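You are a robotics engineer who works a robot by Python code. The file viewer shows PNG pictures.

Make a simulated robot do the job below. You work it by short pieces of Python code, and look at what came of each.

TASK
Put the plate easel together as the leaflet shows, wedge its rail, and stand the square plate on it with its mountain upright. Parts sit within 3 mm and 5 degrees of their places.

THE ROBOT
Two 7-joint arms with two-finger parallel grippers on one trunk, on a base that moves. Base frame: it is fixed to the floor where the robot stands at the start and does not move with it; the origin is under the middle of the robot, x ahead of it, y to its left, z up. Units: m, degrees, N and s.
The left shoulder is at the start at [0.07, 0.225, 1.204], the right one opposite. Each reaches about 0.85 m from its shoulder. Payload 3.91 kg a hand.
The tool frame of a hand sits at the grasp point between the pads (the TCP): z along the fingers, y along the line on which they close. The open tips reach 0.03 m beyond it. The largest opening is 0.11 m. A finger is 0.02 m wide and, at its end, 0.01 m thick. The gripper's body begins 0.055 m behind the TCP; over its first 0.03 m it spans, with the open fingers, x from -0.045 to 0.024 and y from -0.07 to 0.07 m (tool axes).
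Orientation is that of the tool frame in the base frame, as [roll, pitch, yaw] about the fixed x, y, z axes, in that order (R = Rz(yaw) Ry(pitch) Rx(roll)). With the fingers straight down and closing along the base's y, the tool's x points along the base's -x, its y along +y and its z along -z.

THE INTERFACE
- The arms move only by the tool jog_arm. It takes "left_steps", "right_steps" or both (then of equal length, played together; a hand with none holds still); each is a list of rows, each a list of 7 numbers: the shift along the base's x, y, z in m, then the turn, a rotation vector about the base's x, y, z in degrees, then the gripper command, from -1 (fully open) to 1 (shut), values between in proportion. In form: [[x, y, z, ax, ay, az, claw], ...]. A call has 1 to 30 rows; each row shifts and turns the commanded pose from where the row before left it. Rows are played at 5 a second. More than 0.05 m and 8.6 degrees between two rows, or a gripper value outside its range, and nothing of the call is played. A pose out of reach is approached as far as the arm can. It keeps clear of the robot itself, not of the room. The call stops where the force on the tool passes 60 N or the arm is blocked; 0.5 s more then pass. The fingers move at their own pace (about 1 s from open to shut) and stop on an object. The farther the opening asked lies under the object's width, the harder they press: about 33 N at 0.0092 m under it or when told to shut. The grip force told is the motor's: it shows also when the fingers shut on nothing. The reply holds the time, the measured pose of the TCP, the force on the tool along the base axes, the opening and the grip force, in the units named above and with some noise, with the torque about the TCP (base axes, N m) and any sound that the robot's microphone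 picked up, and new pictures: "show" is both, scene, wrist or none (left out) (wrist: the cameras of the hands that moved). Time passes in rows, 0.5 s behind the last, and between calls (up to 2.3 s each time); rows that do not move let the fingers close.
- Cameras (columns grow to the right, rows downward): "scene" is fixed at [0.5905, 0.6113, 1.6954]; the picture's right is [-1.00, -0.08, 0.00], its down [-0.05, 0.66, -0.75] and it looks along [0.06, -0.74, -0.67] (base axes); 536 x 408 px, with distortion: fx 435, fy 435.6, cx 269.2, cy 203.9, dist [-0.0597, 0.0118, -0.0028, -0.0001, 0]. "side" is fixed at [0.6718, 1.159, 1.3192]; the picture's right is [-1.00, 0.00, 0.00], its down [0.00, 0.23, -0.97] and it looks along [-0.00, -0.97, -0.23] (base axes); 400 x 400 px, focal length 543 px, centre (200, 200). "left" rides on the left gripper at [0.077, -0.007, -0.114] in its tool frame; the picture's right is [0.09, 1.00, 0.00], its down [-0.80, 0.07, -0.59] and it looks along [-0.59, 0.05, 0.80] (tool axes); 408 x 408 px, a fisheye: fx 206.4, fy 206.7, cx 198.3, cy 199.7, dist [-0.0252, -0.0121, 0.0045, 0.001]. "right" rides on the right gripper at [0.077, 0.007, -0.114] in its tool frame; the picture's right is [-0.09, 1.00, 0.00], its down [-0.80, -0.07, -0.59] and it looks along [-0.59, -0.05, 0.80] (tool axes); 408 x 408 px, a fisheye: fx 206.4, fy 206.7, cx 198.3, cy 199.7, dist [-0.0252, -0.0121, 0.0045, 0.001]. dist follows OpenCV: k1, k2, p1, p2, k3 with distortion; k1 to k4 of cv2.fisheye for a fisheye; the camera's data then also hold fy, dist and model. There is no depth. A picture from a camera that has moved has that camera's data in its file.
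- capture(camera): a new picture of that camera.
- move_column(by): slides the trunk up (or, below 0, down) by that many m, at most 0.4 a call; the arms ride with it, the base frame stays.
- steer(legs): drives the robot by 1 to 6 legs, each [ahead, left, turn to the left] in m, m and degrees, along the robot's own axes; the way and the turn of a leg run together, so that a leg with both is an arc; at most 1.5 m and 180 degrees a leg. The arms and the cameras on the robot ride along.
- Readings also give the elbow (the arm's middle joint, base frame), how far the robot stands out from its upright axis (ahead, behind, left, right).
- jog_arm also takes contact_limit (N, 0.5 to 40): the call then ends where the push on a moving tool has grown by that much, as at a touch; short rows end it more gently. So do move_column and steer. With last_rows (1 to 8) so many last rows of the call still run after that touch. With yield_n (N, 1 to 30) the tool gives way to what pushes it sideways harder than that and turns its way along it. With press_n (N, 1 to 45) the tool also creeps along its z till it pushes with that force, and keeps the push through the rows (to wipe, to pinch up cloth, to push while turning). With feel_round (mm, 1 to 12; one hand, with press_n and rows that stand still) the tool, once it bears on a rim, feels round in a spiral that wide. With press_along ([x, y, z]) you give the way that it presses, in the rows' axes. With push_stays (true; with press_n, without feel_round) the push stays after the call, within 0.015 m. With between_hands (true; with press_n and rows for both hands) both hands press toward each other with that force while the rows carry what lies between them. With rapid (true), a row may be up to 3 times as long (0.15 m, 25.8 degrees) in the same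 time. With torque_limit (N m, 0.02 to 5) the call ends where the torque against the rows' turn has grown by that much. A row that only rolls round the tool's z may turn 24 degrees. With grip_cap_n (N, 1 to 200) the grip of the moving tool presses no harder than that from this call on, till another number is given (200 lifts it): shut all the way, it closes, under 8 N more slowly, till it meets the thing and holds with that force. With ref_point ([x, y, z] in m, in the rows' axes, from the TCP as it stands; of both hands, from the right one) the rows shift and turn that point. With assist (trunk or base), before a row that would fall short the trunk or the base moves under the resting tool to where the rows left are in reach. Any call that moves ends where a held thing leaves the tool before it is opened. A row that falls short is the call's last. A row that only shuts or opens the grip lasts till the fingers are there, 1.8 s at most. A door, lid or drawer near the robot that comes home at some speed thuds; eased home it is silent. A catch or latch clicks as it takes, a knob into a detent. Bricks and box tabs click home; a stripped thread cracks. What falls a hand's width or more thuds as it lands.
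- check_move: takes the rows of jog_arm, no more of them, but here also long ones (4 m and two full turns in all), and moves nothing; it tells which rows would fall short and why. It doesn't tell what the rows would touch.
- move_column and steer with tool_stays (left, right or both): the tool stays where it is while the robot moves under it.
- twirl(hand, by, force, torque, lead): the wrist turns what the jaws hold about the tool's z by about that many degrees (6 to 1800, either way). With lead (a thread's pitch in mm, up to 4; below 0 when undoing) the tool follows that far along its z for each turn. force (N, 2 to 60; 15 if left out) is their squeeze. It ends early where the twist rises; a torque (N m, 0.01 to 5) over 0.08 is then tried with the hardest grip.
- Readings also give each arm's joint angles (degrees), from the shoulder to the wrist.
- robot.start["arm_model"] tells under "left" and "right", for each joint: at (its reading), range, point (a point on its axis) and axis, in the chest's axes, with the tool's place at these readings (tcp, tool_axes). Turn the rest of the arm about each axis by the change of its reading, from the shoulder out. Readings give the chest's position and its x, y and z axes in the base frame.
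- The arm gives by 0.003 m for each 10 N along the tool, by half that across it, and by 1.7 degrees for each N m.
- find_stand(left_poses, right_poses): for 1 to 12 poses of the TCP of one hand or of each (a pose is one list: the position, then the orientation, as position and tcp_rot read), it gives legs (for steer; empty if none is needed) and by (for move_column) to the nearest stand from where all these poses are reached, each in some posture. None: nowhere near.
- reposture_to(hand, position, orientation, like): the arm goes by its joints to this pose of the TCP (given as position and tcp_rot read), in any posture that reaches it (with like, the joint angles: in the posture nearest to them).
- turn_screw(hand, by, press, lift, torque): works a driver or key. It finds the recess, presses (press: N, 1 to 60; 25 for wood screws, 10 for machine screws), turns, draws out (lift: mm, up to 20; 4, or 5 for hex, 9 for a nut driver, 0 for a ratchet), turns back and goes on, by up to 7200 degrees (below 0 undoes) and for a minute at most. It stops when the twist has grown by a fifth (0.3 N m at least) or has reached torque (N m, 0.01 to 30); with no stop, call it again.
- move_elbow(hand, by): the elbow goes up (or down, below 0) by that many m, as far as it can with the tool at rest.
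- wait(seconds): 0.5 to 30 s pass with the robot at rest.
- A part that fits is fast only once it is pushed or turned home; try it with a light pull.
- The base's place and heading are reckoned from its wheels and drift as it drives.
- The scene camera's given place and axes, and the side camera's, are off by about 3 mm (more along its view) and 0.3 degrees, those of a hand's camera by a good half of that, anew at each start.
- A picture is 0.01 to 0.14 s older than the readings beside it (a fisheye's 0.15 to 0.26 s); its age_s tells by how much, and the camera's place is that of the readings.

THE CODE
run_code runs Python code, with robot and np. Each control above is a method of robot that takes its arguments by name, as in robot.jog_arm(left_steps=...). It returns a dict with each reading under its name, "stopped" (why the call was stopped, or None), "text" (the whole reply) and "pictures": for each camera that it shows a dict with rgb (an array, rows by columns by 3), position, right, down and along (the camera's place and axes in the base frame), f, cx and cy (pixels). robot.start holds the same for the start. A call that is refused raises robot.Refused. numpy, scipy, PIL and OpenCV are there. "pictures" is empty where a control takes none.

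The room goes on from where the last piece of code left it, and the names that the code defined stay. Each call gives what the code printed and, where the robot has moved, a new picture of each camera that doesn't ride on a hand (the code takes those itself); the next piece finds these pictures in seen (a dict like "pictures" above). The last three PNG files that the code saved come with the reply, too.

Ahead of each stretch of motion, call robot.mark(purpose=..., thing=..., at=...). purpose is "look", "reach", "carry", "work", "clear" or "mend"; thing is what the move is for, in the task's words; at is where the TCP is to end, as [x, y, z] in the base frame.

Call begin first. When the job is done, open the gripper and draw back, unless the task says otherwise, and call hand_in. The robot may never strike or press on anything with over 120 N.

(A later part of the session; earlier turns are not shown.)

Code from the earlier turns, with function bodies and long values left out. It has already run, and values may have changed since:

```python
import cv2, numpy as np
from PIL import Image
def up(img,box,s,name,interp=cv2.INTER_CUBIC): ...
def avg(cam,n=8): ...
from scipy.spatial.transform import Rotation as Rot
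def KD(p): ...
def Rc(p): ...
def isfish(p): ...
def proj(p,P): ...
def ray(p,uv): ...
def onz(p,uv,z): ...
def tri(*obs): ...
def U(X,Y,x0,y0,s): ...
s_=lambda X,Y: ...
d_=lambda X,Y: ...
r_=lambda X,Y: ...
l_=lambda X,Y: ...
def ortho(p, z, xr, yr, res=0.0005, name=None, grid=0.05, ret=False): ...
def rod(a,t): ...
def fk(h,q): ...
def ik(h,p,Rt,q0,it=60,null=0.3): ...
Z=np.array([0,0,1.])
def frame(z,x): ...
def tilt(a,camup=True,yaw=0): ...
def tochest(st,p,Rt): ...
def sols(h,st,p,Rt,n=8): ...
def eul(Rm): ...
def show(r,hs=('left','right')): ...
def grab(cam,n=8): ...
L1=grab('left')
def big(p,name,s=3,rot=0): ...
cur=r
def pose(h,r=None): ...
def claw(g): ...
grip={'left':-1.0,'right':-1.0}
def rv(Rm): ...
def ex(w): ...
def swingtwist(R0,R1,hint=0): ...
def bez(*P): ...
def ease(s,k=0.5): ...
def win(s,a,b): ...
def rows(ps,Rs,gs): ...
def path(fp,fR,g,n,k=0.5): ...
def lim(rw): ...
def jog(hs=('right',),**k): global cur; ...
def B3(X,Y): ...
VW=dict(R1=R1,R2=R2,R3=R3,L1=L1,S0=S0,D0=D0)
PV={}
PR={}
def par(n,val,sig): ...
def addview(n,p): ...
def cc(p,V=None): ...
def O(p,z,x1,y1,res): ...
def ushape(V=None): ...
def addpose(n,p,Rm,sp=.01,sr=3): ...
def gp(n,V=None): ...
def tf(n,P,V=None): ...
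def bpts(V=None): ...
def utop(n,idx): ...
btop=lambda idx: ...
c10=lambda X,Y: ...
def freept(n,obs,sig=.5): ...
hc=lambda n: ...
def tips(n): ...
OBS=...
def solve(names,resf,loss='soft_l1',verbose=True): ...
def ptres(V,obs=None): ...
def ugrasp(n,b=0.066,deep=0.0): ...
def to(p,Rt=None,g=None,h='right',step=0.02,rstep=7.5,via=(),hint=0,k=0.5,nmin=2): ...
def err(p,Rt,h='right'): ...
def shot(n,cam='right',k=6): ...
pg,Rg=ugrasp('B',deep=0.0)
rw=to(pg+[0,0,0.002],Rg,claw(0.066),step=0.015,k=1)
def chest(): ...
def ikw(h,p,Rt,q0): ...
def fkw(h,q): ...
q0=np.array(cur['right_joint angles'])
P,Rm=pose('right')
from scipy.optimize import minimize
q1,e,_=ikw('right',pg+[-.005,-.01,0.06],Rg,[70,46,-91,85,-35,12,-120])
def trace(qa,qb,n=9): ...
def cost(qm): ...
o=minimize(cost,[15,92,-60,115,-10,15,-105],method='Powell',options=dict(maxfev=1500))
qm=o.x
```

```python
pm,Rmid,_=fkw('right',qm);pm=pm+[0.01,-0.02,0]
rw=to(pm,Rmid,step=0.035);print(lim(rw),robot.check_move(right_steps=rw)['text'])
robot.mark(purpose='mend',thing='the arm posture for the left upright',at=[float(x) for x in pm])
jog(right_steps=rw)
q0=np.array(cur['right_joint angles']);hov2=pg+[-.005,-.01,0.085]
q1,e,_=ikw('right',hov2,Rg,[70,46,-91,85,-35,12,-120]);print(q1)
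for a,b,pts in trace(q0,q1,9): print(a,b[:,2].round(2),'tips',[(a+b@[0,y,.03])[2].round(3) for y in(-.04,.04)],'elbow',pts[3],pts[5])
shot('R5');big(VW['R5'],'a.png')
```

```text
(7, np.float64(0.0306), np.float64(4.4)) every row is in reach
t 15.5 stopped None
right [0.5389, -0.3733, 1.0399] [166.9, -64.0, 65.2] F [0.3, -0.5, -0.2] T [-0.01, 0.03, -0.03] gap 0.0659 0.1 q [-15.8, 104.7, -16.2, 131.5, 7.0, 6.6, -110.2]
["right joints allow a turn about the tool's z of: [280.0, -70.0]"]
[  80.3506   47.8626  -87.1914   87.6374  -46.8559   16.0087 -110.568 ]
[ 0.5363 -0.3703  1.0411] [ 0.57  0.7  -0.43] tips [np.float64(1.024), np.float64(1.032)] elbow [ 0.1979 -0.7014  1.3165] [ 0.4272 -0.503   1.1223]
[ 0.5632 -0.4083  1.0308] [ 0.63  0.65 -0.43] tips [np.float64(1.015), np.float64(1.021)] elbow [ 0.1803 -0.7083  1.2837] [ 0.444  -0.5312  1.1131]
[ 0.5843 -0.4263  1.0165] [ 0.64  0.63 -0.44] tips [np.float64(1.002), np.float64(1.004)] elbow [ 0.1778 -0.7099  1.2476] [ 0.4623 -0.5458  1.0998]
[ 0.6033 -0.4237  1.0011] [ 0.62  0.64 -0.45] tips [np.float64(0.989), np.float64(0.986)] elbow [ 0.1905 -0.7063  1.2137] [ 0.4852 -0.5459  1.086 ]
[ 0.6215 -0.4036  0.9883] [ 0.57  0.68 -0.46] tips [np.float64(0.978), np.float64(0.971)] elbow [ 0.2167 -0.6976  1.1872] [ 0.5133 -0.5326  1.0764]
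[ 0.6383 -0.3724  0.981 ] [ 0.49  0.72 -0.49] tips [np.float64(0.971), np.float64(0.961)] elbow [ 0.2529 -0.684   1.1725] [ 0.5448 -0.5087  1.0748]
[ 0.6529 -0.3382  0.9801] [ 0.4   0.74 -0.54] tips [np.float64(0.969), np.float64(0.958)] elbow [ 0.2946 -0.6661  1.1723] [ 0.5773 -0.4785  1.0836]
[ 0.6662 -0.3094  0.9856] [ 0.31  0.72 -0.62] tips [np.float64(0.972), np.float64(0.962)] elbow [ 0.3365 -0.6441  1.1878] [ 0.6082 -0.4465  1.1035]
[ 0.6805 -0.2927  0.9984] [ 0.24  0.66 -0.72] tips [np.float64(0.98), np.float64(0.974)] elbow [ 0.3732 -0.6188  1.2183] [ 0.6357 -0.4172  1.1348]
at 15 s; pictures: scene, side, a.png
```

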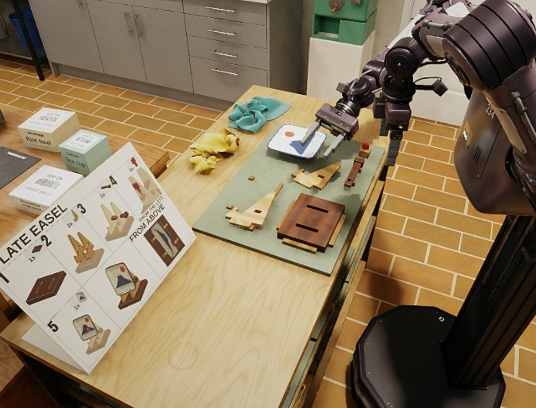

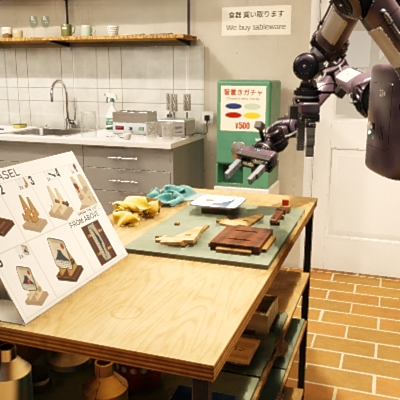

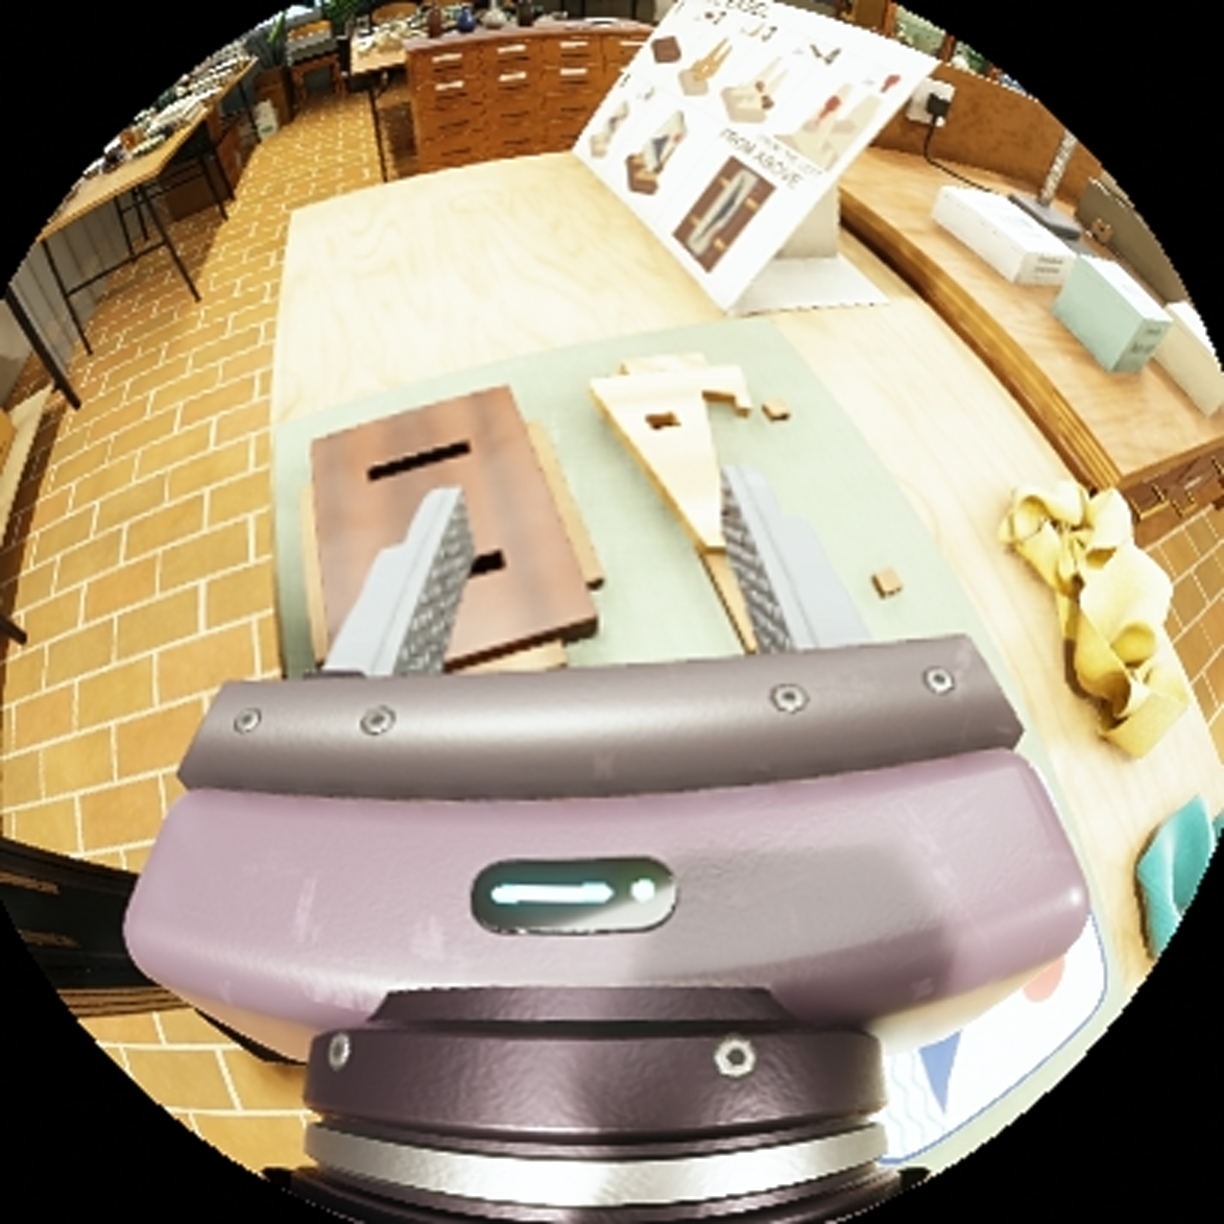

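```python
fl=lambda a:[float(x) for x in a]
robot.mark(purpose='reach',thing='the left upright of the easel',at=fl(pg))
cur=robot.reposture_to(hand='right',position=fl(hov2),orientation=fl(eul(Rg)),like=fl(q1));show(cur,('right',))
shot('R6')
from scipy.ndimage import map_coordinates
# solids: prism = (pose name, loops(V)->list of 2D loops (outer first), zrange(V), axes perm)
def area(P): return .5*np.sum(P[:,0]*np.roll(P[:,1],-1)-P[:,1]*np.roll(P[:,0],-1))
def prism(loops,z0,z1,M=np.eye(3),holebottom=True):
    E=[];F=[]
    for li,P in enumerate(loops):
        sg=np.sign(area(P))*(1 if li==0 else -1);Q=np.roll(P,-1,0);d=Q-P;nn=sg*np.c_[d[:,1],-d[:,0],0*d[:,0]];nn/=np.linalg.norm(nn,axis=1)[:,None];k=len(P)
        for z,s in((z1,1),(z0,-1)):
            if li>0 and s<0 and not holebottom: continue
            E.append(np.stack([np.c_[P,np.full(k,z)],np.c_[Q,np.full(k,z)],np.tile([0,0,s],(k,1)),nn],1))
    return np.concatenate(E)@M.T,(loops,z0,z1,M)
def sol_up(V): s=ushape(V);t=V['uth'][0]/2;return [prism([s[:13],s[13:]],-t,t)]
def sol_base(V): b=bpts(V)[:,:2];return [prism([b[:4],b[4:8],b[8:]],-V['bd'][2],0,holebottom=False)]
SOL=dict(A=sol_up,B=sol_up,base=sol_base)
def inpoly(P,X):
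    x,y=X[:,0:1],X[:,1:2];a=P[None];b=np.roll(P,-1,0)[None]
    c=((a[...,1]>y)!=(b[...,1]>y))&(x<(b[...,0]-a[...,0])*(y-a[...,1])/(b[...,1]-a[...,1]+1e-15)+a[...,0]);return c.sum(1)%2==1
def occluded(X,C,objs):
    d=C-X;L_=np.linalg.norm(d,axis=1);d/=L_[:,None];ts=np.r_[np.arange(.0008,.03,.0008),np.arange(.03,.2,.002)];Y=(X[:,None]+d[:,None]*ts[None,:,None]).reshape(-1,3);o=np.zeros(len(Y),bool)
    for n in objs:
        p,Rm=gp(n);Yl=(Y-p)@Rm
        for _,(loops,z0,z1,M) in SOL[n](PV):
            W=Yl@M;m=(W[:,2]>z0+1e-4)&(W[:,2]<z1-1e-4);i=inpoly(loops[0],W[m])
            for l in loops[1:]: i&=~inpoly(l,W[m])
            o[np.where(m)[0][i]]=True
    return o.reshape(len(X),-1).any(1)
def handmask(n):
    p=cc(n);m=np.zeros(p['rgb'].shape[:2],np.uint8)
    if 'r' not in p: return m
    for h in('left','right'):
        P,Rm=pose(h,p['r']);g=p['r'][h+'_finger_gap']/2
        bx=[[(-.01,.01),(s*g,s*(g+.011)),(-.055,.03)] for s in(1,-1)]+[[(-.011,.011),(s*g,s*(g+.018)),(-.055,.005)] for s in(1,-1)]+[[(-.045,.024),(-.06,.06),(-.1,-.055)]]
        if h!=p['cam']: bx+=[[(-.04,.04),(-.04,.04),(-.22,-.1)],[(.03,.1),(-.02,.02),(-.14,-.1)]]
        for b in bx:
            G=np.stack(np.meshgrid(*[np.linspace(*t,5) for t in b]),-1).reshape(-1,3)@Rm.T+P
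            if h!=p['cam'] and ((G-p['position'])@p['along']).min()<.02: continue
            cv2.fillConvexPoly(m,cv2.convexHull(np.clip(proj(p,G),-2000,2000).round().astype(np.int32)),1)
    if isfish(p):
        yy,xx=np.mgrid[:408,:408];m[np.hypot(xx-p['cx'],yy-p['cy'])>218]=1;m[232:]=1
    return cv2.dilate(m,np.ones((7,7),np.uint8))
def edges(n,V): return np.concatenate([e for e,_ in SOL[n](V)])
def samples(vn,n,occ=(),sel=None,sep=2.5):
    p=cc(vn);E=edges(n,PV);P,Rm=gp(n);I=[];T=[]
    a=proj(p,E[:,0]@Rm.T+P);b=proj(p,E[:,1]@Rm.T+P);Cl=(p['position']-P)@Rm
    for i,e in enumerate(E):
        w=Cl-e[0];Lp=np.linalg.norm(a[i]-b[i])
        if (w@e[2]<=0 and w@e[3]<=0) or Lp<3: continue
        t=np.linspace(1.4/Lp,1-1.4/Lp,max(1,int((Lp-2.8)/1.5)+1));I+=[i]*len(t);T+=list(t)
    I=np.array(I);T=np.array(T);X=(E[I,0]+(E[I,1]-E[I,0])*T[:,None])@Rm.T+P;uv=proj(p,X)
    tg=proj(p,X+1e-3*(E[I,1]-E[I,0])@Rm.T)-uv;tg/=np.linalg.norm(tg,axis=1)[:,None];nr=np.c_[tg[:,1],-tg[:,0]]
    H,W=p['rgb'].shape[:2];ok=(uv[:,0]>4)&(uv[:,0]<W-5)&(uv[:,1]>4)&(uv[:,1]<H-5);m=handmask(vn);k=np.clip(uv.round().astype(int),0,[W-1,H-1]);ok&=m[k[:,1],k[:,0]]==0
    ok&=~occluded(X,p['position'],[n,*occ]);I,T,uv,nr,tg=I[ok],T[ok],uv[ok],nr[ok],tg[ok]
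    d=uv[None]-uv[:,None];dn=(d*nr[:,None]).sum(2);dt=abs((d*tg[:,None]).sum(2));dn[(I[None]==I[:,None])|(dt>1.0)]=99
    near=abs(dn).min(1) if len(I) else np.zeros(0);ok=near>sep
    if sel is not None: ok&=np.isin(I,sel)
    return I[ok],T[ok],uv[ok],nr[ok],near[ok]
def detect(vn,n,rad=2.0,occ=(),sel=None,thr=6,sep=2.5):
    I,T,uv,nr,near=samples(vn,n,occ,sel,sep);p=VW[vn]
    if 'ch' not in p:
        f=p['rgb'].astype(float);p['ch']=[f@[.33,.45,.22],1.5*(f[...,0]-f[...,1]),.7*(f[...,1]-f[...,2])]
    s=np.arange(-rad-1,rad+1.01,.1);G=uv[:,None]+nr[:,None]*s[None,:,None]
    pr=np.stack([map_coordinates(c,[G[...,1],G[...,0]],order=3) for c in p['ch']],-1);g=np.linalg.norm(pr[:,10:]-pr[:,:-10],axis=2);sm=s[5:-5]
    pk=np.zeros_like(g,bool);pk[:,1:-1]=(g[:,1:-1]>=g[:,2:])&(g[:,1:-1]>g[:,:-2]);pk&=abs(sm)[None]<=np.minimum(rad,near/2)[:,None]
    sc=np.where(pk,g*np.exp(-.5*(sm/rad)**2),0);j=sc.argmax(1);ok=sc.max(1)>thr
    I,T,q,nr=I[ok],T[ok],(uv+nr*sm[j][:,None])[ok],nr[ok];cnt=np.bincount(I,minlength=1)[I]
    return dict(v=vn,n=n,I=I,T=T,uv=q,nr=nr,sig=np.sqrt(.25**2+cnt*.15**2))
def edres(V,DS,raw=False):
    C={n:cc(n,V) for n in set(d['v'] for d in DS)};E={n:edges(n,V) for n in set(d['n'] for d in DS)};o=[]
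    for d in DS:
        if not len(d['I']): o.append(np.zeros(0));continue
        e=E[d['n']];I=d['I'];X=tf(d['n'],e[I,0]+(e[I,1]-e[I,0])*d['T'][:,None],V);x=((proj(C[d['v']],X)-d['uv'])*d['nr']).sum(1)
        o.append(x if raw else .6*np.sign(x)*np.sqrt(np.log1p((x/.6)**2))/d['sig'])
    return o if raw else np.concatenate(o)
def overlay(vn,objs,name=None,DS=(),s=7,box=None,pad=12):
    p=cc(vn);pts=[samples(vn,n,[o for o in objs if o!=n],sep=-1)[2] for n in objs];A=np.concatenate(pts);H,W=p['rgb'].shape[:2]
    if box is None: box=(max(0,int(A[:,0].min())-pad),max(0,int(A[:,1].min())-pad),min(W,int(A[:,0].max())+pad),min(H,int(A[:,1].max())+pad))
    x0,y0,x1,y1=box;s=max(2,min(s,1500//(x1-x0),1300//(y1-y0)));o=cv2.resize(p['rgb'][y0:y1,x0:x1],None,fx=s,fy=s,interpolation=cv2.INTER_CUBIC)
    f=lambda q:tuple(int(round(t)) for t in(q-[x0,y0]+.5)*s-.5)
    for q in A: cv2.circle(o,f(q),1,(0,0,255),-1)
    for d in DS:
        if d['v']==vn:
            for q in d['uv']: cv2.circle(o,f(q),1,(255,0,0),-1)
    if name: Image.fromarray(o).save(name);print(name,box,s)
    return o
bsel=[0,1,2,3]+list(range(8,16))
JOBS=[(w,'base',dict(sel=bsel)) for w in('R1','R2','R3','R4','R5','R6','L1','S0')]+[(w,'B',{}) for w in('R3','R4','R5','R6')]+[('R2','A',{})]
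import time;t0=time.time()
for it in range(2):
    DS=[detect(a,b,**k) for a,b,k in JOBS]
    solve(list(PV),lambda V:np.r_[ptres(V)*.6,edres(V,DS)],verbose=it==1)
print([(d['v'],d['n'],len(e),e.std().round(2)) for d,e in zip(DS,edres(PV,DS,True))],time.time()-t0)
overlay('R4',['B','base'],'a.png',DS);overlay('R5',['B','base'],'b.png',DS);overlay('R2',['A','B','base'],'c.png',DS);
```

```text
t 20.0 stopped None
right [0.6796, -0.293, 0.9981] [-173.6, -44.0, 61.1] F [-0.4, 0.0, -0.2] T [0.04, 0.03, -0.02] gap 0.0659 0.1 q [79.0, 48.2, -85.3, 88.7, -47.6, 15.0, -111.0]
c_right [ 0.0016  0.0022  0.0021 -0.0754 -0.1815  0.1646] +- [0.0005 0.0006 0.0007 0.0889 0.0719 0.0969]
c_left [-0.0018  0.0019  0.0032  0.2972 -0.3918  0.0612] +- [0.0008 0.0009 0.001  0.1335 0.1377 0.1555]
c_scene [-0.0018  0.0029  0.0071  0.0403  0.2183  0.0071] +- [0.0049 0.0045 0.0042 0.2208 0.2372 0.2027]
c_side [-0.0007 -0.0028 -0.0014  0.1691 -0.0796  0.0706] +- [0.0059 0.0061 0.0069 0.2361 0.2245 0.3582]
v_R1 [-0.     -0.      0.     -0.0002  0.0053 -0.006 ] +- [0.0003 0.0003 0.0003 0.0643 0.0601 0.0643]
v_R2 [ 0.0002 -0.0003 -0.0001 -0.0466 -0.065  -0.014 ] +- [0.0003 0.0003 0.0003 0.0609 0.059  0.0667]
v_R3 [ 0.0004  0.0004  0.0002  0.0451 -0.1086  0.0342] +- [0.0002 0.0002 0.0002 0.0545 0.0516 0.0486]
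v_L1 [-0.      0.      0.0001  0.0233 -0.0307  0.0048] +- [0.0003 0.0003 0.0003 0.068  0.0681 0.0683]
ush [ 0.0588  0.0302  0.016  -0.0519  0.0068 -0.0397  0.0439 -0.0315  0.0412 -0.0344  0.0294 -0.0123  0.0225  0.0256  0.1415  0.04    0.1367  0.026
  0.0453  0.0098  0.0061] +- [0.0003 0.0001 0.0002 0.0003 0.0007 0.0003 0.0004 0.0003 0.0004 0.0003 0.0003 0.0003 0.0003 0.0007 0.0011 0.0006 0.0007 0.0003 0.0002 0.0001 0.0001]
uth [0.0088] +- [0.0002]
A [ 0.5726 -0.4     0.8795 -0.0004  0.0001  0.551 ] +- [0.0004 0.0007 0.0011 0.02   0.02   0.2508]
B [ 0.7368 -0.2145  0.8844  2.0354  4.7465  3.8663] +- [0.0005 0.0006 0.0008 0.386  0.2965 0.2371]
base [ 0.5504 -0.2274  0.8974 -0.0051 -0.0033 -0.2686] +- [0.0003 0.0005 0.0007 0.0198 0.0199 0.1314]
bd [ 0.0648  0.0848  0.022   0.0302  0.0051  0.0401 -0.    ] +- [0.0001 0.0002 0.003  0.0001 0.0001 0.0001 0.0002]
p_rh [ 0.4448 -0.3914  0.9013] +- [0.001  0.0011 0.0016]
p_blk [ 0.7784 -0.2761  0.8836] +- [0.0014 0.0012 0.0022]
p_matC [ 0.3123 -0.6065  0.8715] +- [0.0018 0.0022 0.0034]
p_matB [ 0.8677 -0.1938  0.8733] +- [0.0021 0.002  0.0024]
p_sun [ 0.63   -0.6212  0.9001] +- [0.0021 0.0023 0.0026]
tip [0.0092 0.0299] +- [0.0003 0.0007]
v_R4 [-0.0004 -0.0001  0.0003 -0.0091  0.0563  0.088 ] +- [0.0002 0.0002 0.0002 0.0567 0.0525 0.0509]
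v_R5 [-0.0001 -0.0003 -0.0001 -0.0539  0.0243 -0.0634] +- [0.0003 0.0003 0.0003 0.0556 0.0513 0.0582]
v_R6 [-0.      0.0002 -0.0003  0.0587  0.0734 -0.0259] +- [0.0002 0.0002 0.0002 0.0553 0.0518 0.0534]
[('R1', 'base', 109, np.float64(0.16)), ('R2', 'base', 119, np.float64(0.37)), ('R3', 'base', 211, np.float64(0.5)), ('R4', 'base', 205, np.float64(0.48)), ('R5', 'base', 211, np.float64(0.25)), ('R6', 'base', 150, np.float64(0.42)), ('L1', 'base', 179, np.float64(0.56)), ('S0', 'base', 147, np.float64(0.21)), ('R3', 'B', 203, np.float64(0.23)), ('R4', 'B', 216, np.float64(0.2)), ('R5', 'B', 138, np.float64(0.32)), ('R6', 'B', 202, np.float64(0.28)), ('R2', 'A', 110, np.float64(0.18))] 6.968969345092773
a.png (32, 84, 275, 240) 6
b.png (90, 105, 261, 225) 7
c.png (75, 80, 283, 223) 7
at 20 s; pictures: scene, side, a.png, b.png, c.png
```

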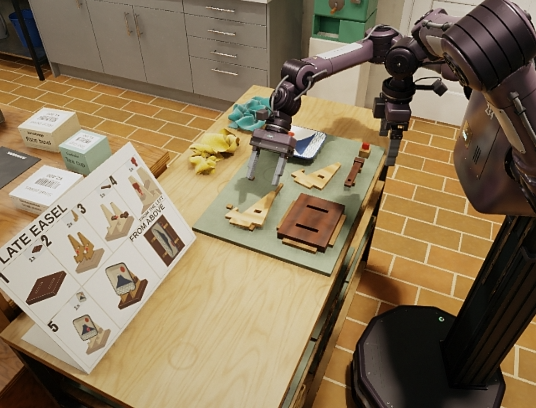

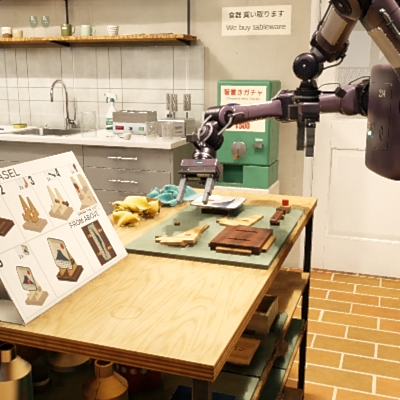

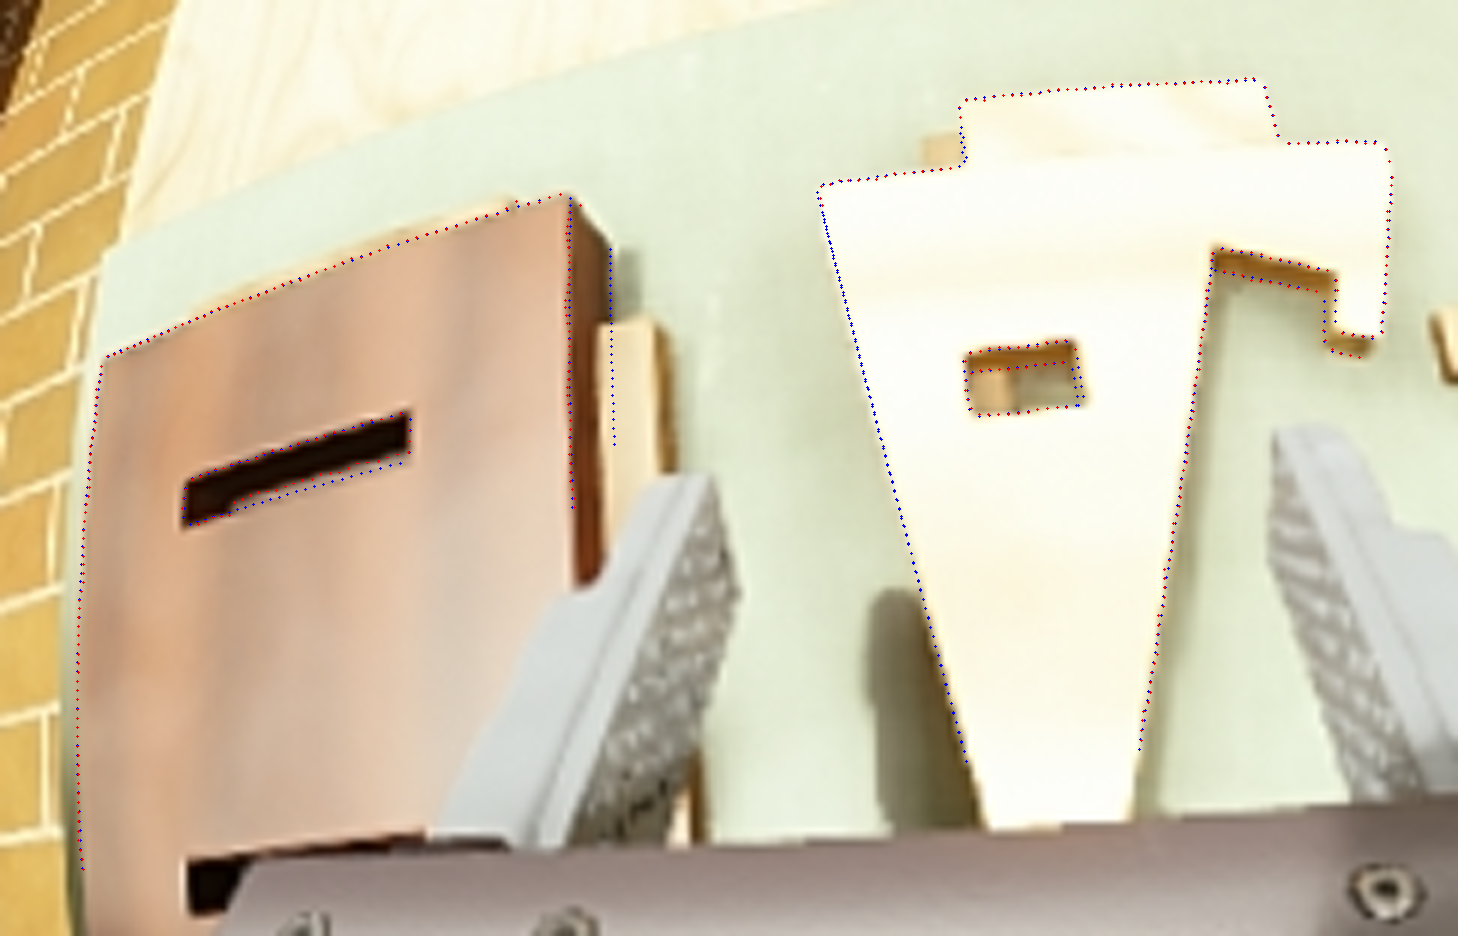

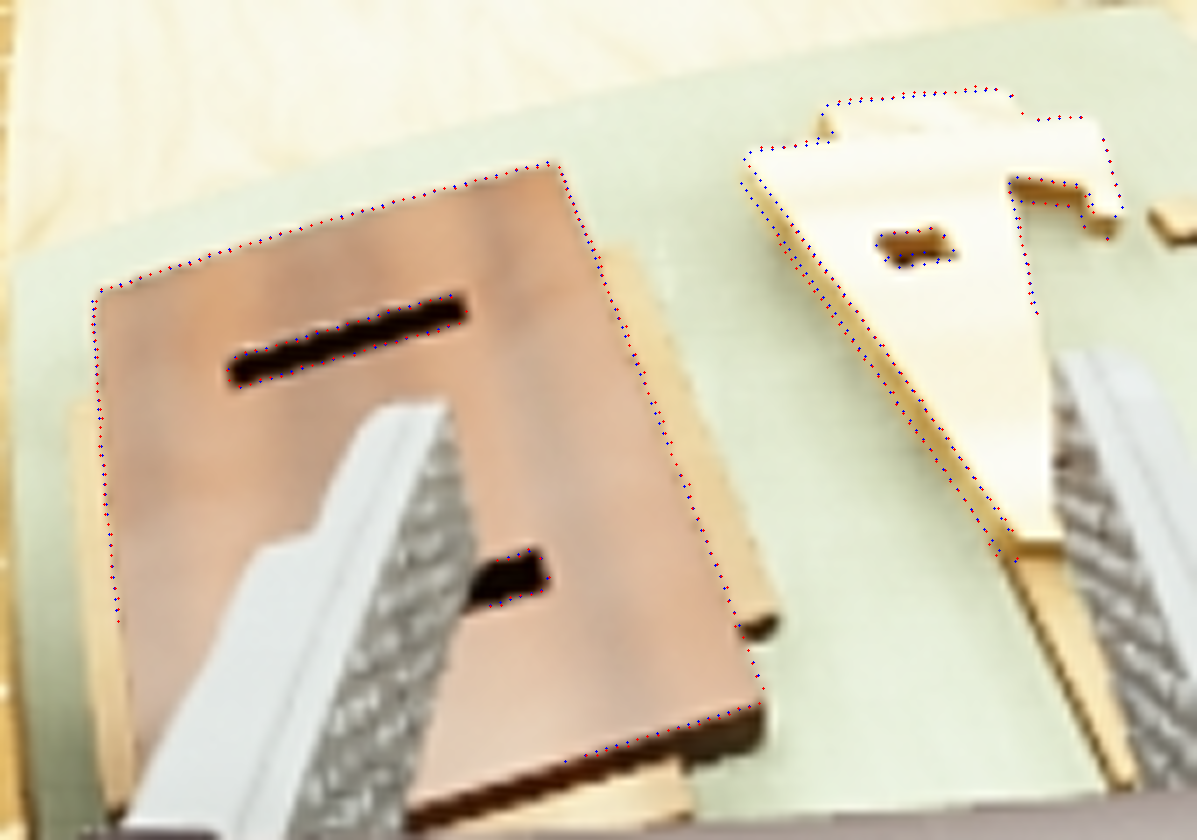

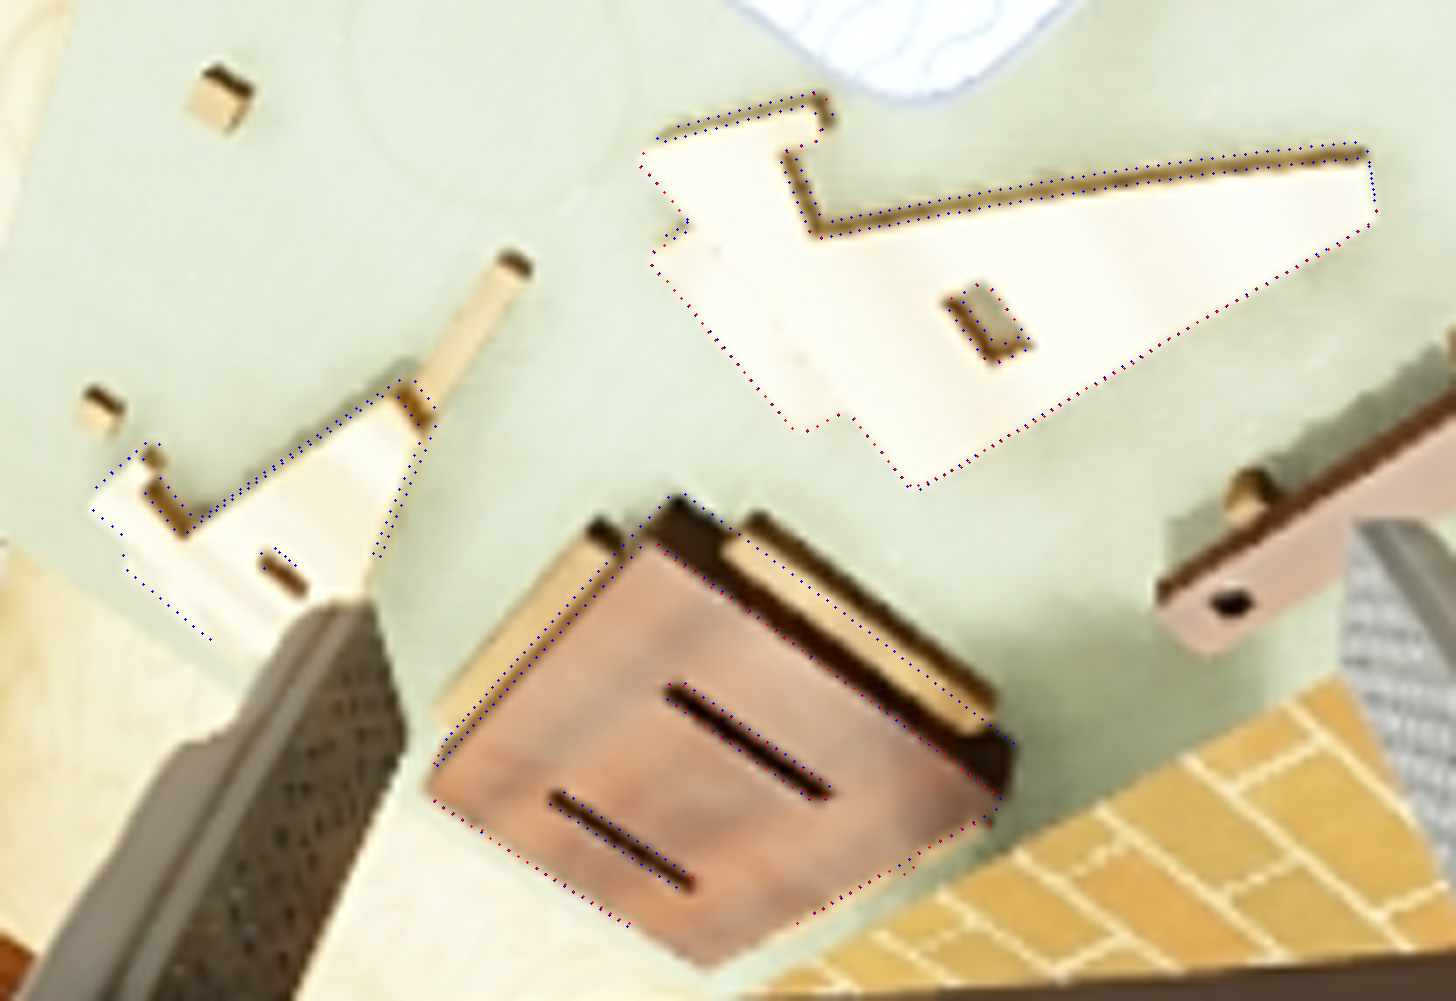

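```python
pg,Rg=ugrasp('B',deep=0.002)
print('finger corners z',[(pg+Rg@[-.01,y,.03])[2].round(4) for y in(-.043,.043)])
rw=to(pg,Rg,step=0.016,k=1);print(lim(rw),robot.check_move(right_steps=rw)['text'])
jog(right_steps=rw);err(pg,Rg)
shot('R7')
JOBS+=[('R7','B',{}),('R7','base',dict(sel=bsel))]
def refit(names=None,verbose=False,its=2):
    global DS
    for it in range(its):
        DS=[detect(a,b,**k) for a,b,k in JOBS]
        solve(names or list(PV),lambda V:np.r_[ptres(V)*.6,edres(V,DS)],verbose=verbose and it==its-1)
refit();print(PV['B'],PV['c_right'],PV['v_R7'],PV['uth']);err(*ugrasp('B',deep=0.002))
overlay('R7',['B','base'],'a.png',DS);
```

```text
finger corners z [np.float64(0.8844), np.float64(0.8767)]
(9, np.float64(0.015), np.float64(0.14)) every row is in reach
t 22.3 stopped None
right [0.6873, -0.2801, 0.9105] [-172.8, -44.3, 60.2] F [-0.4, 0.4, -0.6] T [0.0, -0.01, 0.01] gap 0.0659 0.1 q [70.7, 42.6, -88.5, 79.9, -39.1, 14.2, -116.7]
["right joints allow a turn about the tool's z of: [320.0, -90.0]"]
err mm [1.  1.4 1.7] deg [-0.14  0.06  0.09]
[ 0.737  -0.2146  0.884   1.8817  4.8303  3.8218] [ 0.0011  0.0016  0.0018 -0.0008 -0.2291  0.1033] [-0.0008 -0.0008 -0.0002 -0.1459  0.1213  0.047 ] [0.0088]
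err mm [0.9 1.4 1.8] deg [ 0.02 -0.02  0.13]
a.png (11, 75, 284, 239) 5
at 22 s; pictures: scene, side, a.png
```

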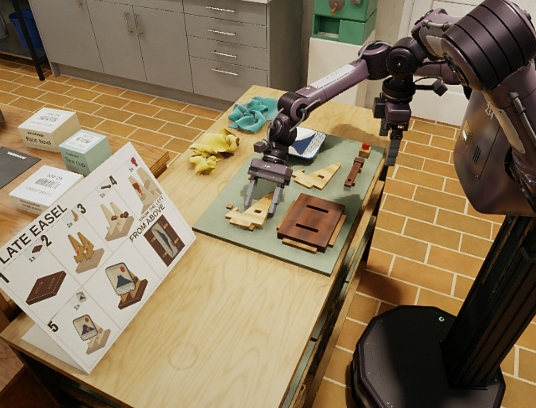

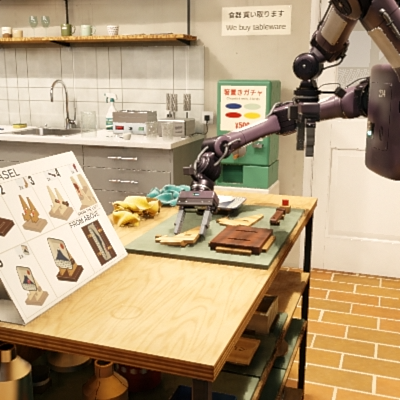

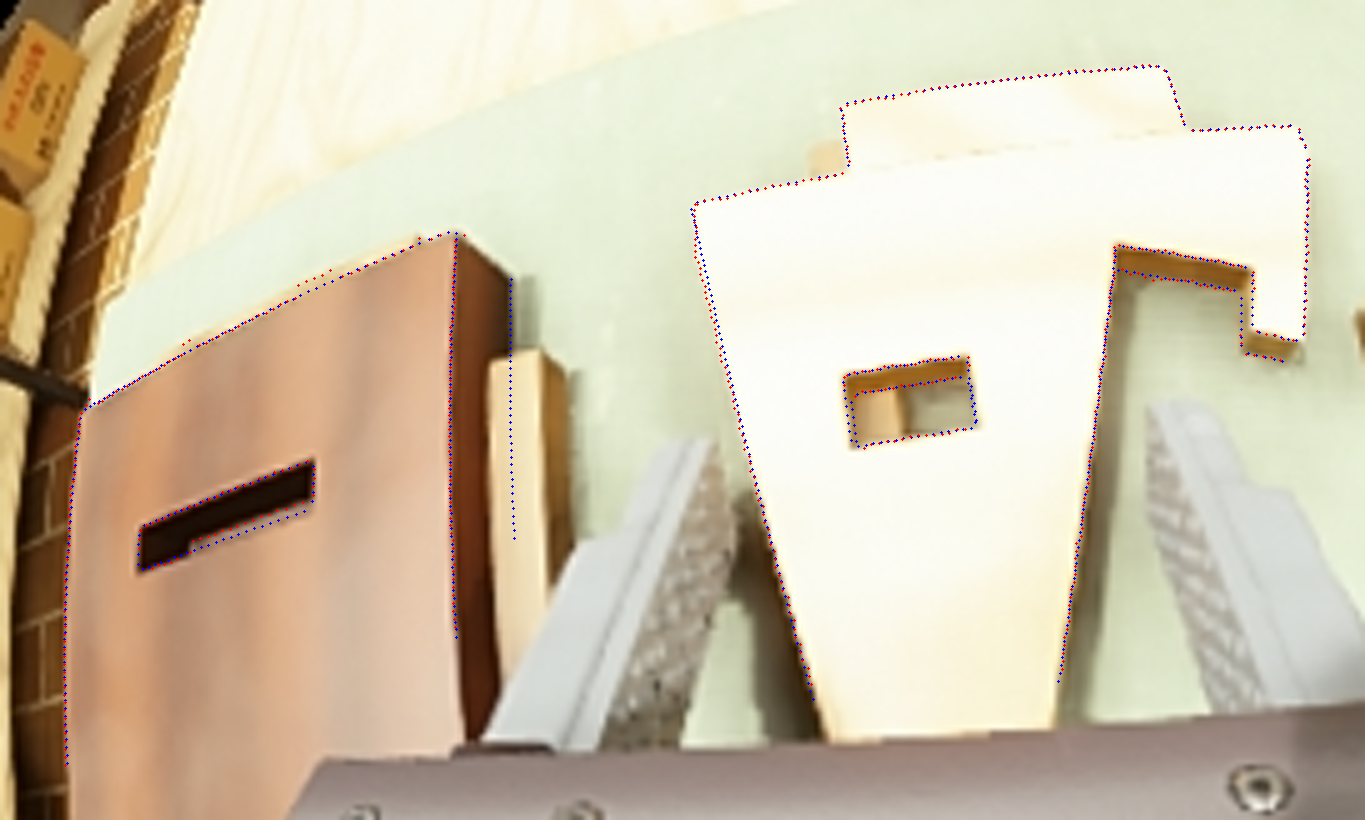

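```python
def addview(n,p):
    p['name']=n;VW[n]=p
    if p['cam'] in('left','right'): par('v_'+n,np.zeros(6),[.0006]*3+[.12]*3)
for n in PR:
    if n.startswith('v_'): PR[n]=(PR[n][0],np.array([.0006]*3+[.12]*3))
def vtool(vn):
    p=VW[vn];q=cc(vn);P,Rm=pose(p['cam'],p['r']);V=dict(PV);V['v_'+vn]=np.zeros(6);q0=cc(vn,V);dR=Rc(q).T@Rc(q0)
    return q['position']+dR@(P-q0['position']),dR@Rm
for n in ('R1','R2','R3','R4','R5','R6','R7'):
    p=VW[n];P,Rm=pose('right',p['r']);print(n,Rm.T@(p['position']-P),(Rc(p)@Rm)[2],p['r']['chest position'],p['r']['chest axes'][2],p['r']['robot x, y, heading'])
refit();print(PV['B'],PV['c_right']);print([PV['v_R%d'%i] for i in range(1,8)])
P,Rm=vtool('R7');a,b=ugrasp('B',deep=0.002);print('tool frame offset of aim',Rm.T@(a-P)*1e3,rv(Rm.T@b),(a-P)*1e3)
def fingers(o,vn,box,s):
    P,Rm=vtool(vn);g=VW[vn]['r']['right_finger_gap']/2
    for y in(-g,g):
        X=np.array([[.01,y,0],[.01,y,.03],[-.01,y,.03],[-.01,y,0]]);q=(proj(cc(vn),X@Rm.T+P)-box[:2]+.5)*s-.5
        cv2.polylines(o,[q.round().astype(np.int32)],False,(255,0,0),1)
    return o
bx=(130,140,270,215);o=up(VW['R7']['rgb'],bx,10,'a.png');Image.fromarray(fingers(o,'R7',bx,10)).save('a.png')
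o=up(VW['R5']['rgb'],bx,10,'b.png');Image.fromarray(fingers(o,'R5',bx,10)).save('b.png')
```

```text
R1 [ 0.0765  0.0094 -0.1138] [-0.593  -0.0518  0.8036] [0.0917, -0.1876, 1.254] [0.0028, -0.0023, 1.0] [0.0924, -0.1873, -0.3]
R2 [ 0.0766  0.0046 -0.1126] [-0.5916 -0.0526  0.8045] [0.0931, -0.1879, 1.2533] [0.0034, -0.0017, 1.0] [0.0924, -0.1873, -0.3]
R3 [ 0.0792  0.0055 -0.1121] [-0.5927 -0.0538  0.8036] [0.093, -0.1875, 1.2532] [0.004, -0.0012, 1.0] [0.0924, -0.1873, -0.3]
R4 [ 0.0771  0.0067 -0.1134] [-0.5918 -0.0519  0.8044] [0.0928, -0.1873, 1.2535] [0.0038, -0.0011, 1.0] [0.0924, -0.1873, -0.3]
R5 [ 0.0772  0.007  -0.1132] [-0.5913 -0.0518  0.8048] [0.0925, -0.1873, 1.2534] [0.0029, -0.0018, 1.0] [0.0924, -0.1873, -0.3]
R6 [ 0.0792  0.0075 -0.1121] [-0.5925 -0.054   0.8038] [0.0945, -0.1868, 1.2547] [0.004, -0.0013, 1.0] [0.0924, -0.1873, -0.3]
R7 [ 0.0767  0.0081 -0.1131] [-0.5928 -0.0515  0.8037] [0.0945, -0.1867, 1.2547] [0.004, -0.0012, 1.0] [0.0924, -0.1873, -0.3]
[ 0.7364 -0.2151  0.8844  1.9143  4.8707  3.8873] [ 0.0011  0.0021  0.0016 -0.0245 -0.1806  0.1378]
[array([ 0.    , -0.0001,  0.0002, -0.0365,  0.0125,  0.018 ]), array([ 0.0005, -0.0005, -0.0002, -0.0572, -0.1187, -0.0452]), array([ 0.0007,  0.001 ,  0.0004,  0.0491, -0.1075,  0.0536]), array([-0.0001,  0.0003,  0.0005,  0.0386,  0.0386,  0.0897]), array([-0.0001, -0.0004, -0.    ,  0.002 , -0.0247, -0.0927]), array([ 0.0001,  0.0006, -0.0005,  0.1263,  0.0534, -0.044 ]), array([-0.0011, -0.0007, -0.0002, -0.1279,  0.1048,  0.0524])]
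tool frame offset of aim [-3.7095  0.8628 -1.1083] [-0.103  -0.1418  0.0697] [-0.7981 -3.3943 -1.8907]
at 22 s; pictures: a.png, b.png
```

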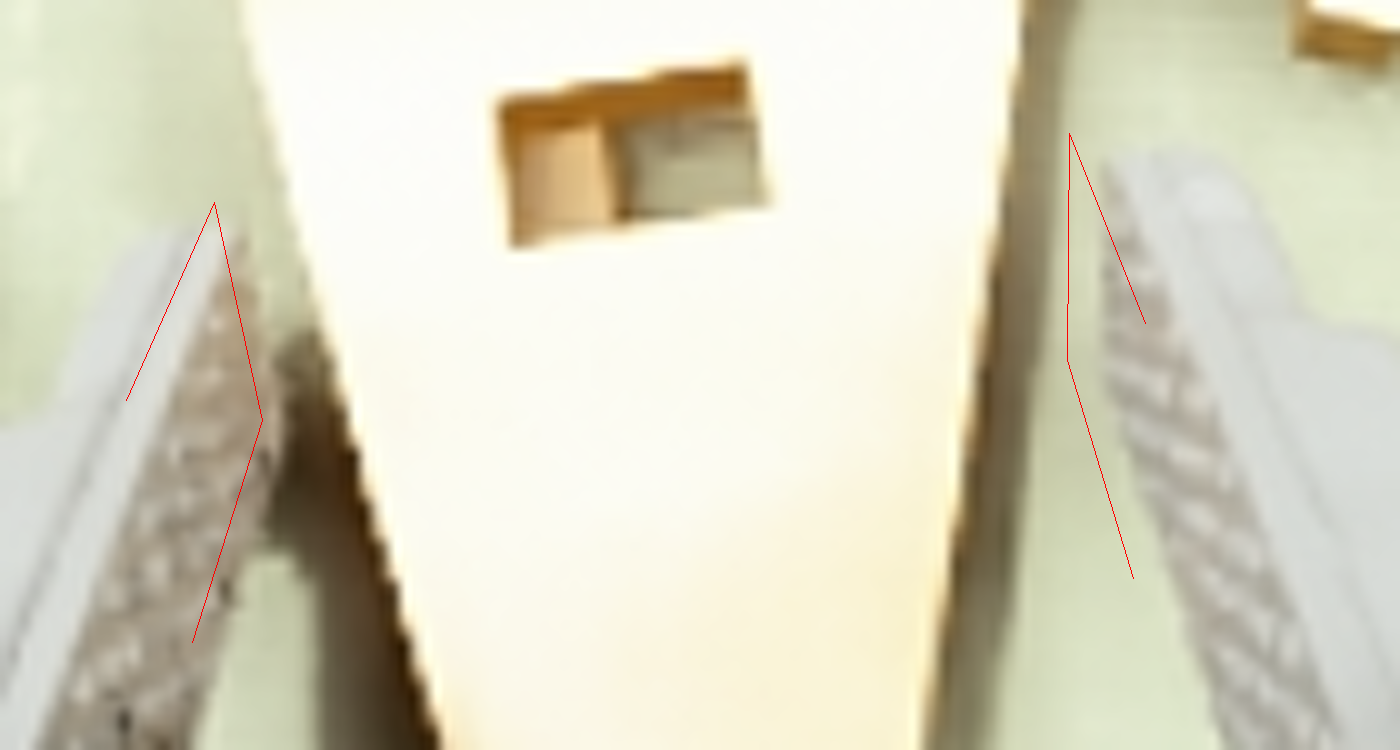

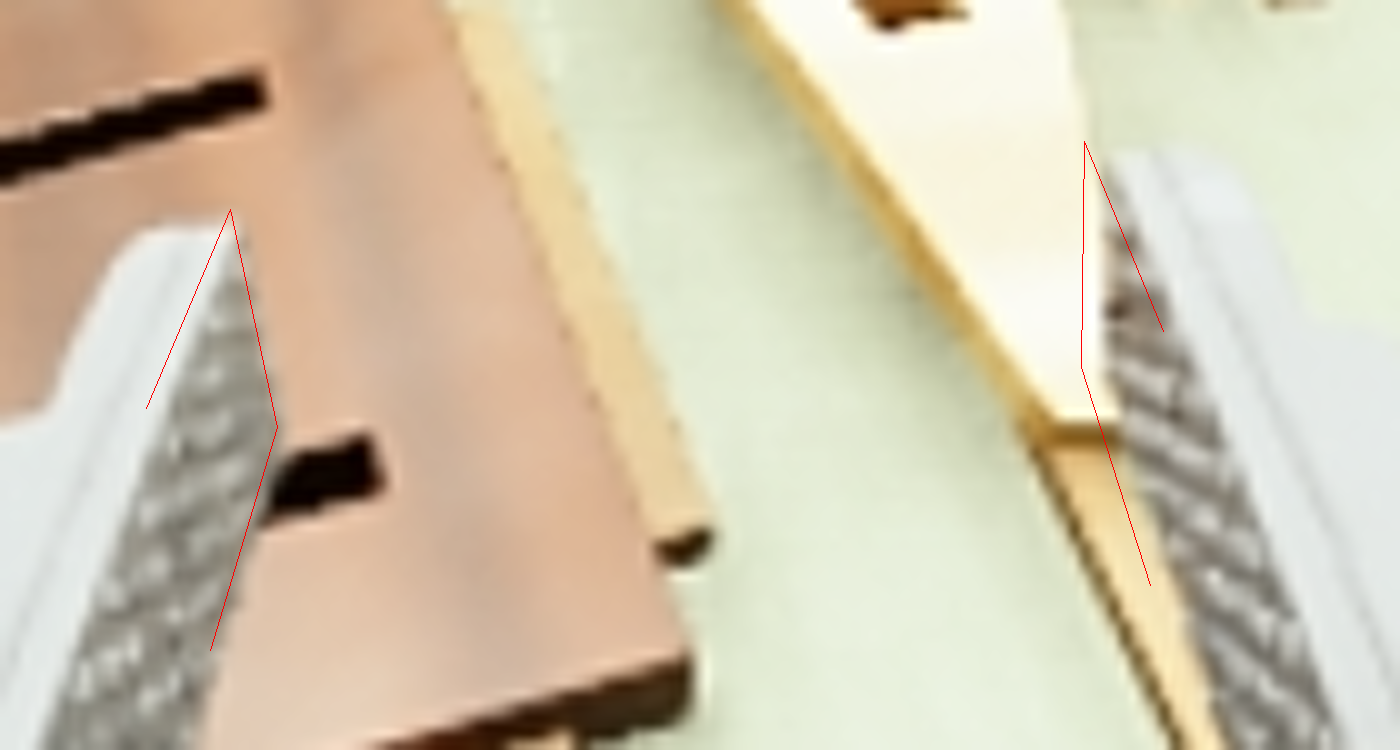

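```python
p=grab('right');print(p['position'],VW['R7']['position'],p['along'],VW['R7']['along'],p['age_s'])
g=lambda p:cv2.cvtColor(p['rgb'][70:170,130:290],cv2.COLOR_RGB2GRAY).astype(np.float32)
print(cv2.phaseCorrelate(g(p),g(VW['R7'])))
print(cur.keys(),cur['pictures'].keys());print(robot.capture(camera='right').keys())
p=grab('left');print(p['position'],L1['position'])
for n in ('R1','R2','R3','R4','R5','R6','R7'):
    r_=VW[n]['r'];c,Rch=np.array(r_['chest position']),np.array(r_['chest axes']).T
    P,Rm,_,_=fk('right',r_['right_joint angles']);P=c+Rch@P;Rm=Rch@Rm
    print(n,r_['left_position'],r_['left_tcp_rot'],'| fk-read',((P-r_['right_position'])*1e3).round(1),'fk-cam',((P+Rm@[.077,.007,-.114]-VW[n]['position'])*1e3).round(1),'v',((cc(n)['position']-VW[n]['position']-PV['c_right'][:3]@Rc(VW[n]))*1e3).round(1))
```

```text
[ 0.6953 -0.3109  1.0437] [ 0.6953 -0.3109  1.0437] [-0.0681  0.1866 -0.9801] [-0.0681  0.1866 -0.9801] 0.206
((0.0034339082637302454, -0.0037762920494657237), 0.9983819065093994)
dict_keys(['stopped', 'text', 't', 'left_position', 'left_tcp_rot', 'left_contact_force', 'left_torque', 'left_finger_gap', 'left_finger_force', 'left_joint angles', 'left_elbow', 'right_position', 'right_tcp_rot', 'right_contact_force', 'right_torque', 'right_finger_gap', 'right_finger_force', 'right_joint angles', 'right_elbow', "right joints allow a turn about the tool's z of", 'trunk travel left (down, up)', 'robot x, y, heading', 'stands out', 'chest position', 'chest axes', 'pictures']) dict_keys([])
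dict_keys(['stopped', 'text', 'taken', 'pictures'])
[ 0.3149 -0.2485  1.2609] [ 0.3153 -0.2488  1.2602]
R1 [0.3924, -0.2414, 1.1466] [179.9, -0.2, -180.0] | fk-read [-3.7  4.8  1.6] fk-cam [-4.7  2.2  1.5] v [-0.   0.  -0.2]
R2 [0.3923, -0.2405, 1.1462] [179.9, -0.2, -180.0] | fk-read [-3.   1.9  0.6] fk-cam [-5.2  0.3  1.3] v [-0.3 -0.5 -0.4]
R3 [0.3923, -0.2405, 1.1462] [179.9, -0.2, -179.8] | fk-read [-3.3  3.3  2.5] fk-cam [-3.5  0.2  2.2] v [ 0.2 -1.1 -0.6]
R4 [0.3918, -0.2404, 1.1463] [179.9, -0.1, -179.8] | fk-read [-4.9  0.6  0.6] fk-cam [-5.3  0.5  1.1] v [-0.3 -0.1 -0.5]
R5 [0.3909, -0.2409, 1.1477] [179.8, -0.1, -179.8] | fk-read [-2.6  3.   1.2] fk-cam [-3.4  2.6  1.4] v [0.2 0.3 0.2]
R6 [0.391, -0.2409, 1.1477] [179.8, -0.2, -179.8] | fk-read [-1.6  3.6  1.8] fk-cam [-3.3  1.4  1.7] v [-0.2 -0.7  0.4]
R7 [0.391, -0.2409, 1.1478] [179.8, -0.1, -179.8] | fk-read [-2.2  1.6  1. ] fk-cam [-3.7  1.9  1.9] v [-0.6  1.1  0.4]
at 22 s; pictures: none, as the robot has not moved
```

```python
MN={};TN={'right':np.array([.077,.007,-.1137]),'left':np.array([.077,-.007,-.1137])}
MN['right']=Rot.from_matrix([Rc(VW[n])@pose('right',VW[n]['r'])[1] for n in('R1','R2','R3','R4','R5','R6','R7')]).mean().as_matrix();MN['left']=Rc(L1)@pose('left',L1['r'])[1]
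def ctool(p): h=p['cam'];Rm=Rc(p).T@MN[h];return p['position']-Rm@TN[h],Rm
def fixr(p):
    P,Rm=ctool(p);h=p['cam'];p['r']=dict(p['r']);p['r'][h+'_position']=P;p['r'][h+'_tcp_rot']=eul(Rm)
for n,p in VW.items():
    if p['cam'] in MN: fixr(p)
def shot(n,cam='right',k=6):
    global cur
    p=grab(cam,k);p['r']=cur
    if cam in MN: fixr(p);cur=p['r']
    addview(n,p);return p
OBS=OBS[:-3]
f10=lambda X,Y:U(X,Y,130,140,10)
OBS+=[('R5',tips('R5'),[f10(242,228),f10(279,425),f10(1104,152),f10(1107,372)],.35),('R2',tips('R2'),[B3(385,497),B3(400,553),B3(808,463),B3(797,521)],.7),('L1',tips('L1'),[B3(388,459),B3(397,517),B3(813,497),B3(797,553)],.7)]
# finger tips ride with the camera: views without the per-view term
for i in(-3,-2,-1):
    n=OBS[i][0];q=dict(VW[n]);q['name']='T'+n;VW['T'+n]=q;OBS[i]=('T'+n,)+OBS[i][1:]
refit();print(PV['B'],PV['c_right'],PV['tip'],PV['base'])
P,Rm=vtool('R7');a,b=ugrasp('B',deep=0.002);print('tool frame offset of aim',Rm.T@(a-P)*1e3,rv(Rm.T@b),(a-P)*1e3)
print('finger corners z',[(P+Rm@[-.01,y,.03])[2].round(4) for y in(-.043,.043)])
o=up(VW['R7']['rgb'],bx,10,'a.png');Image.fromarray(fingers(o,'R7',bx,10)).save('a.png')
```

```text
[ 0.7364 -0.2138  0.884   1.7409  4.8277  3.8614] [ 0.      0.0012  0.002   0.0432 -0.2482  0.1525] [0.0093 0.0289] [ 0.5499 -0.2267  0.8971 -0.0048 -0.0037 -0.2119]
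tool frame offset of aim [-2.8594 -1.3186 -0.6292] [-0.139  -0.2528  0.039 ] [-2.3565 -1.6413 -1.4366]
finger corners z [np.float64(0.8859), np.float64(0.8781)]
at 22 s; pictures: a.png
```

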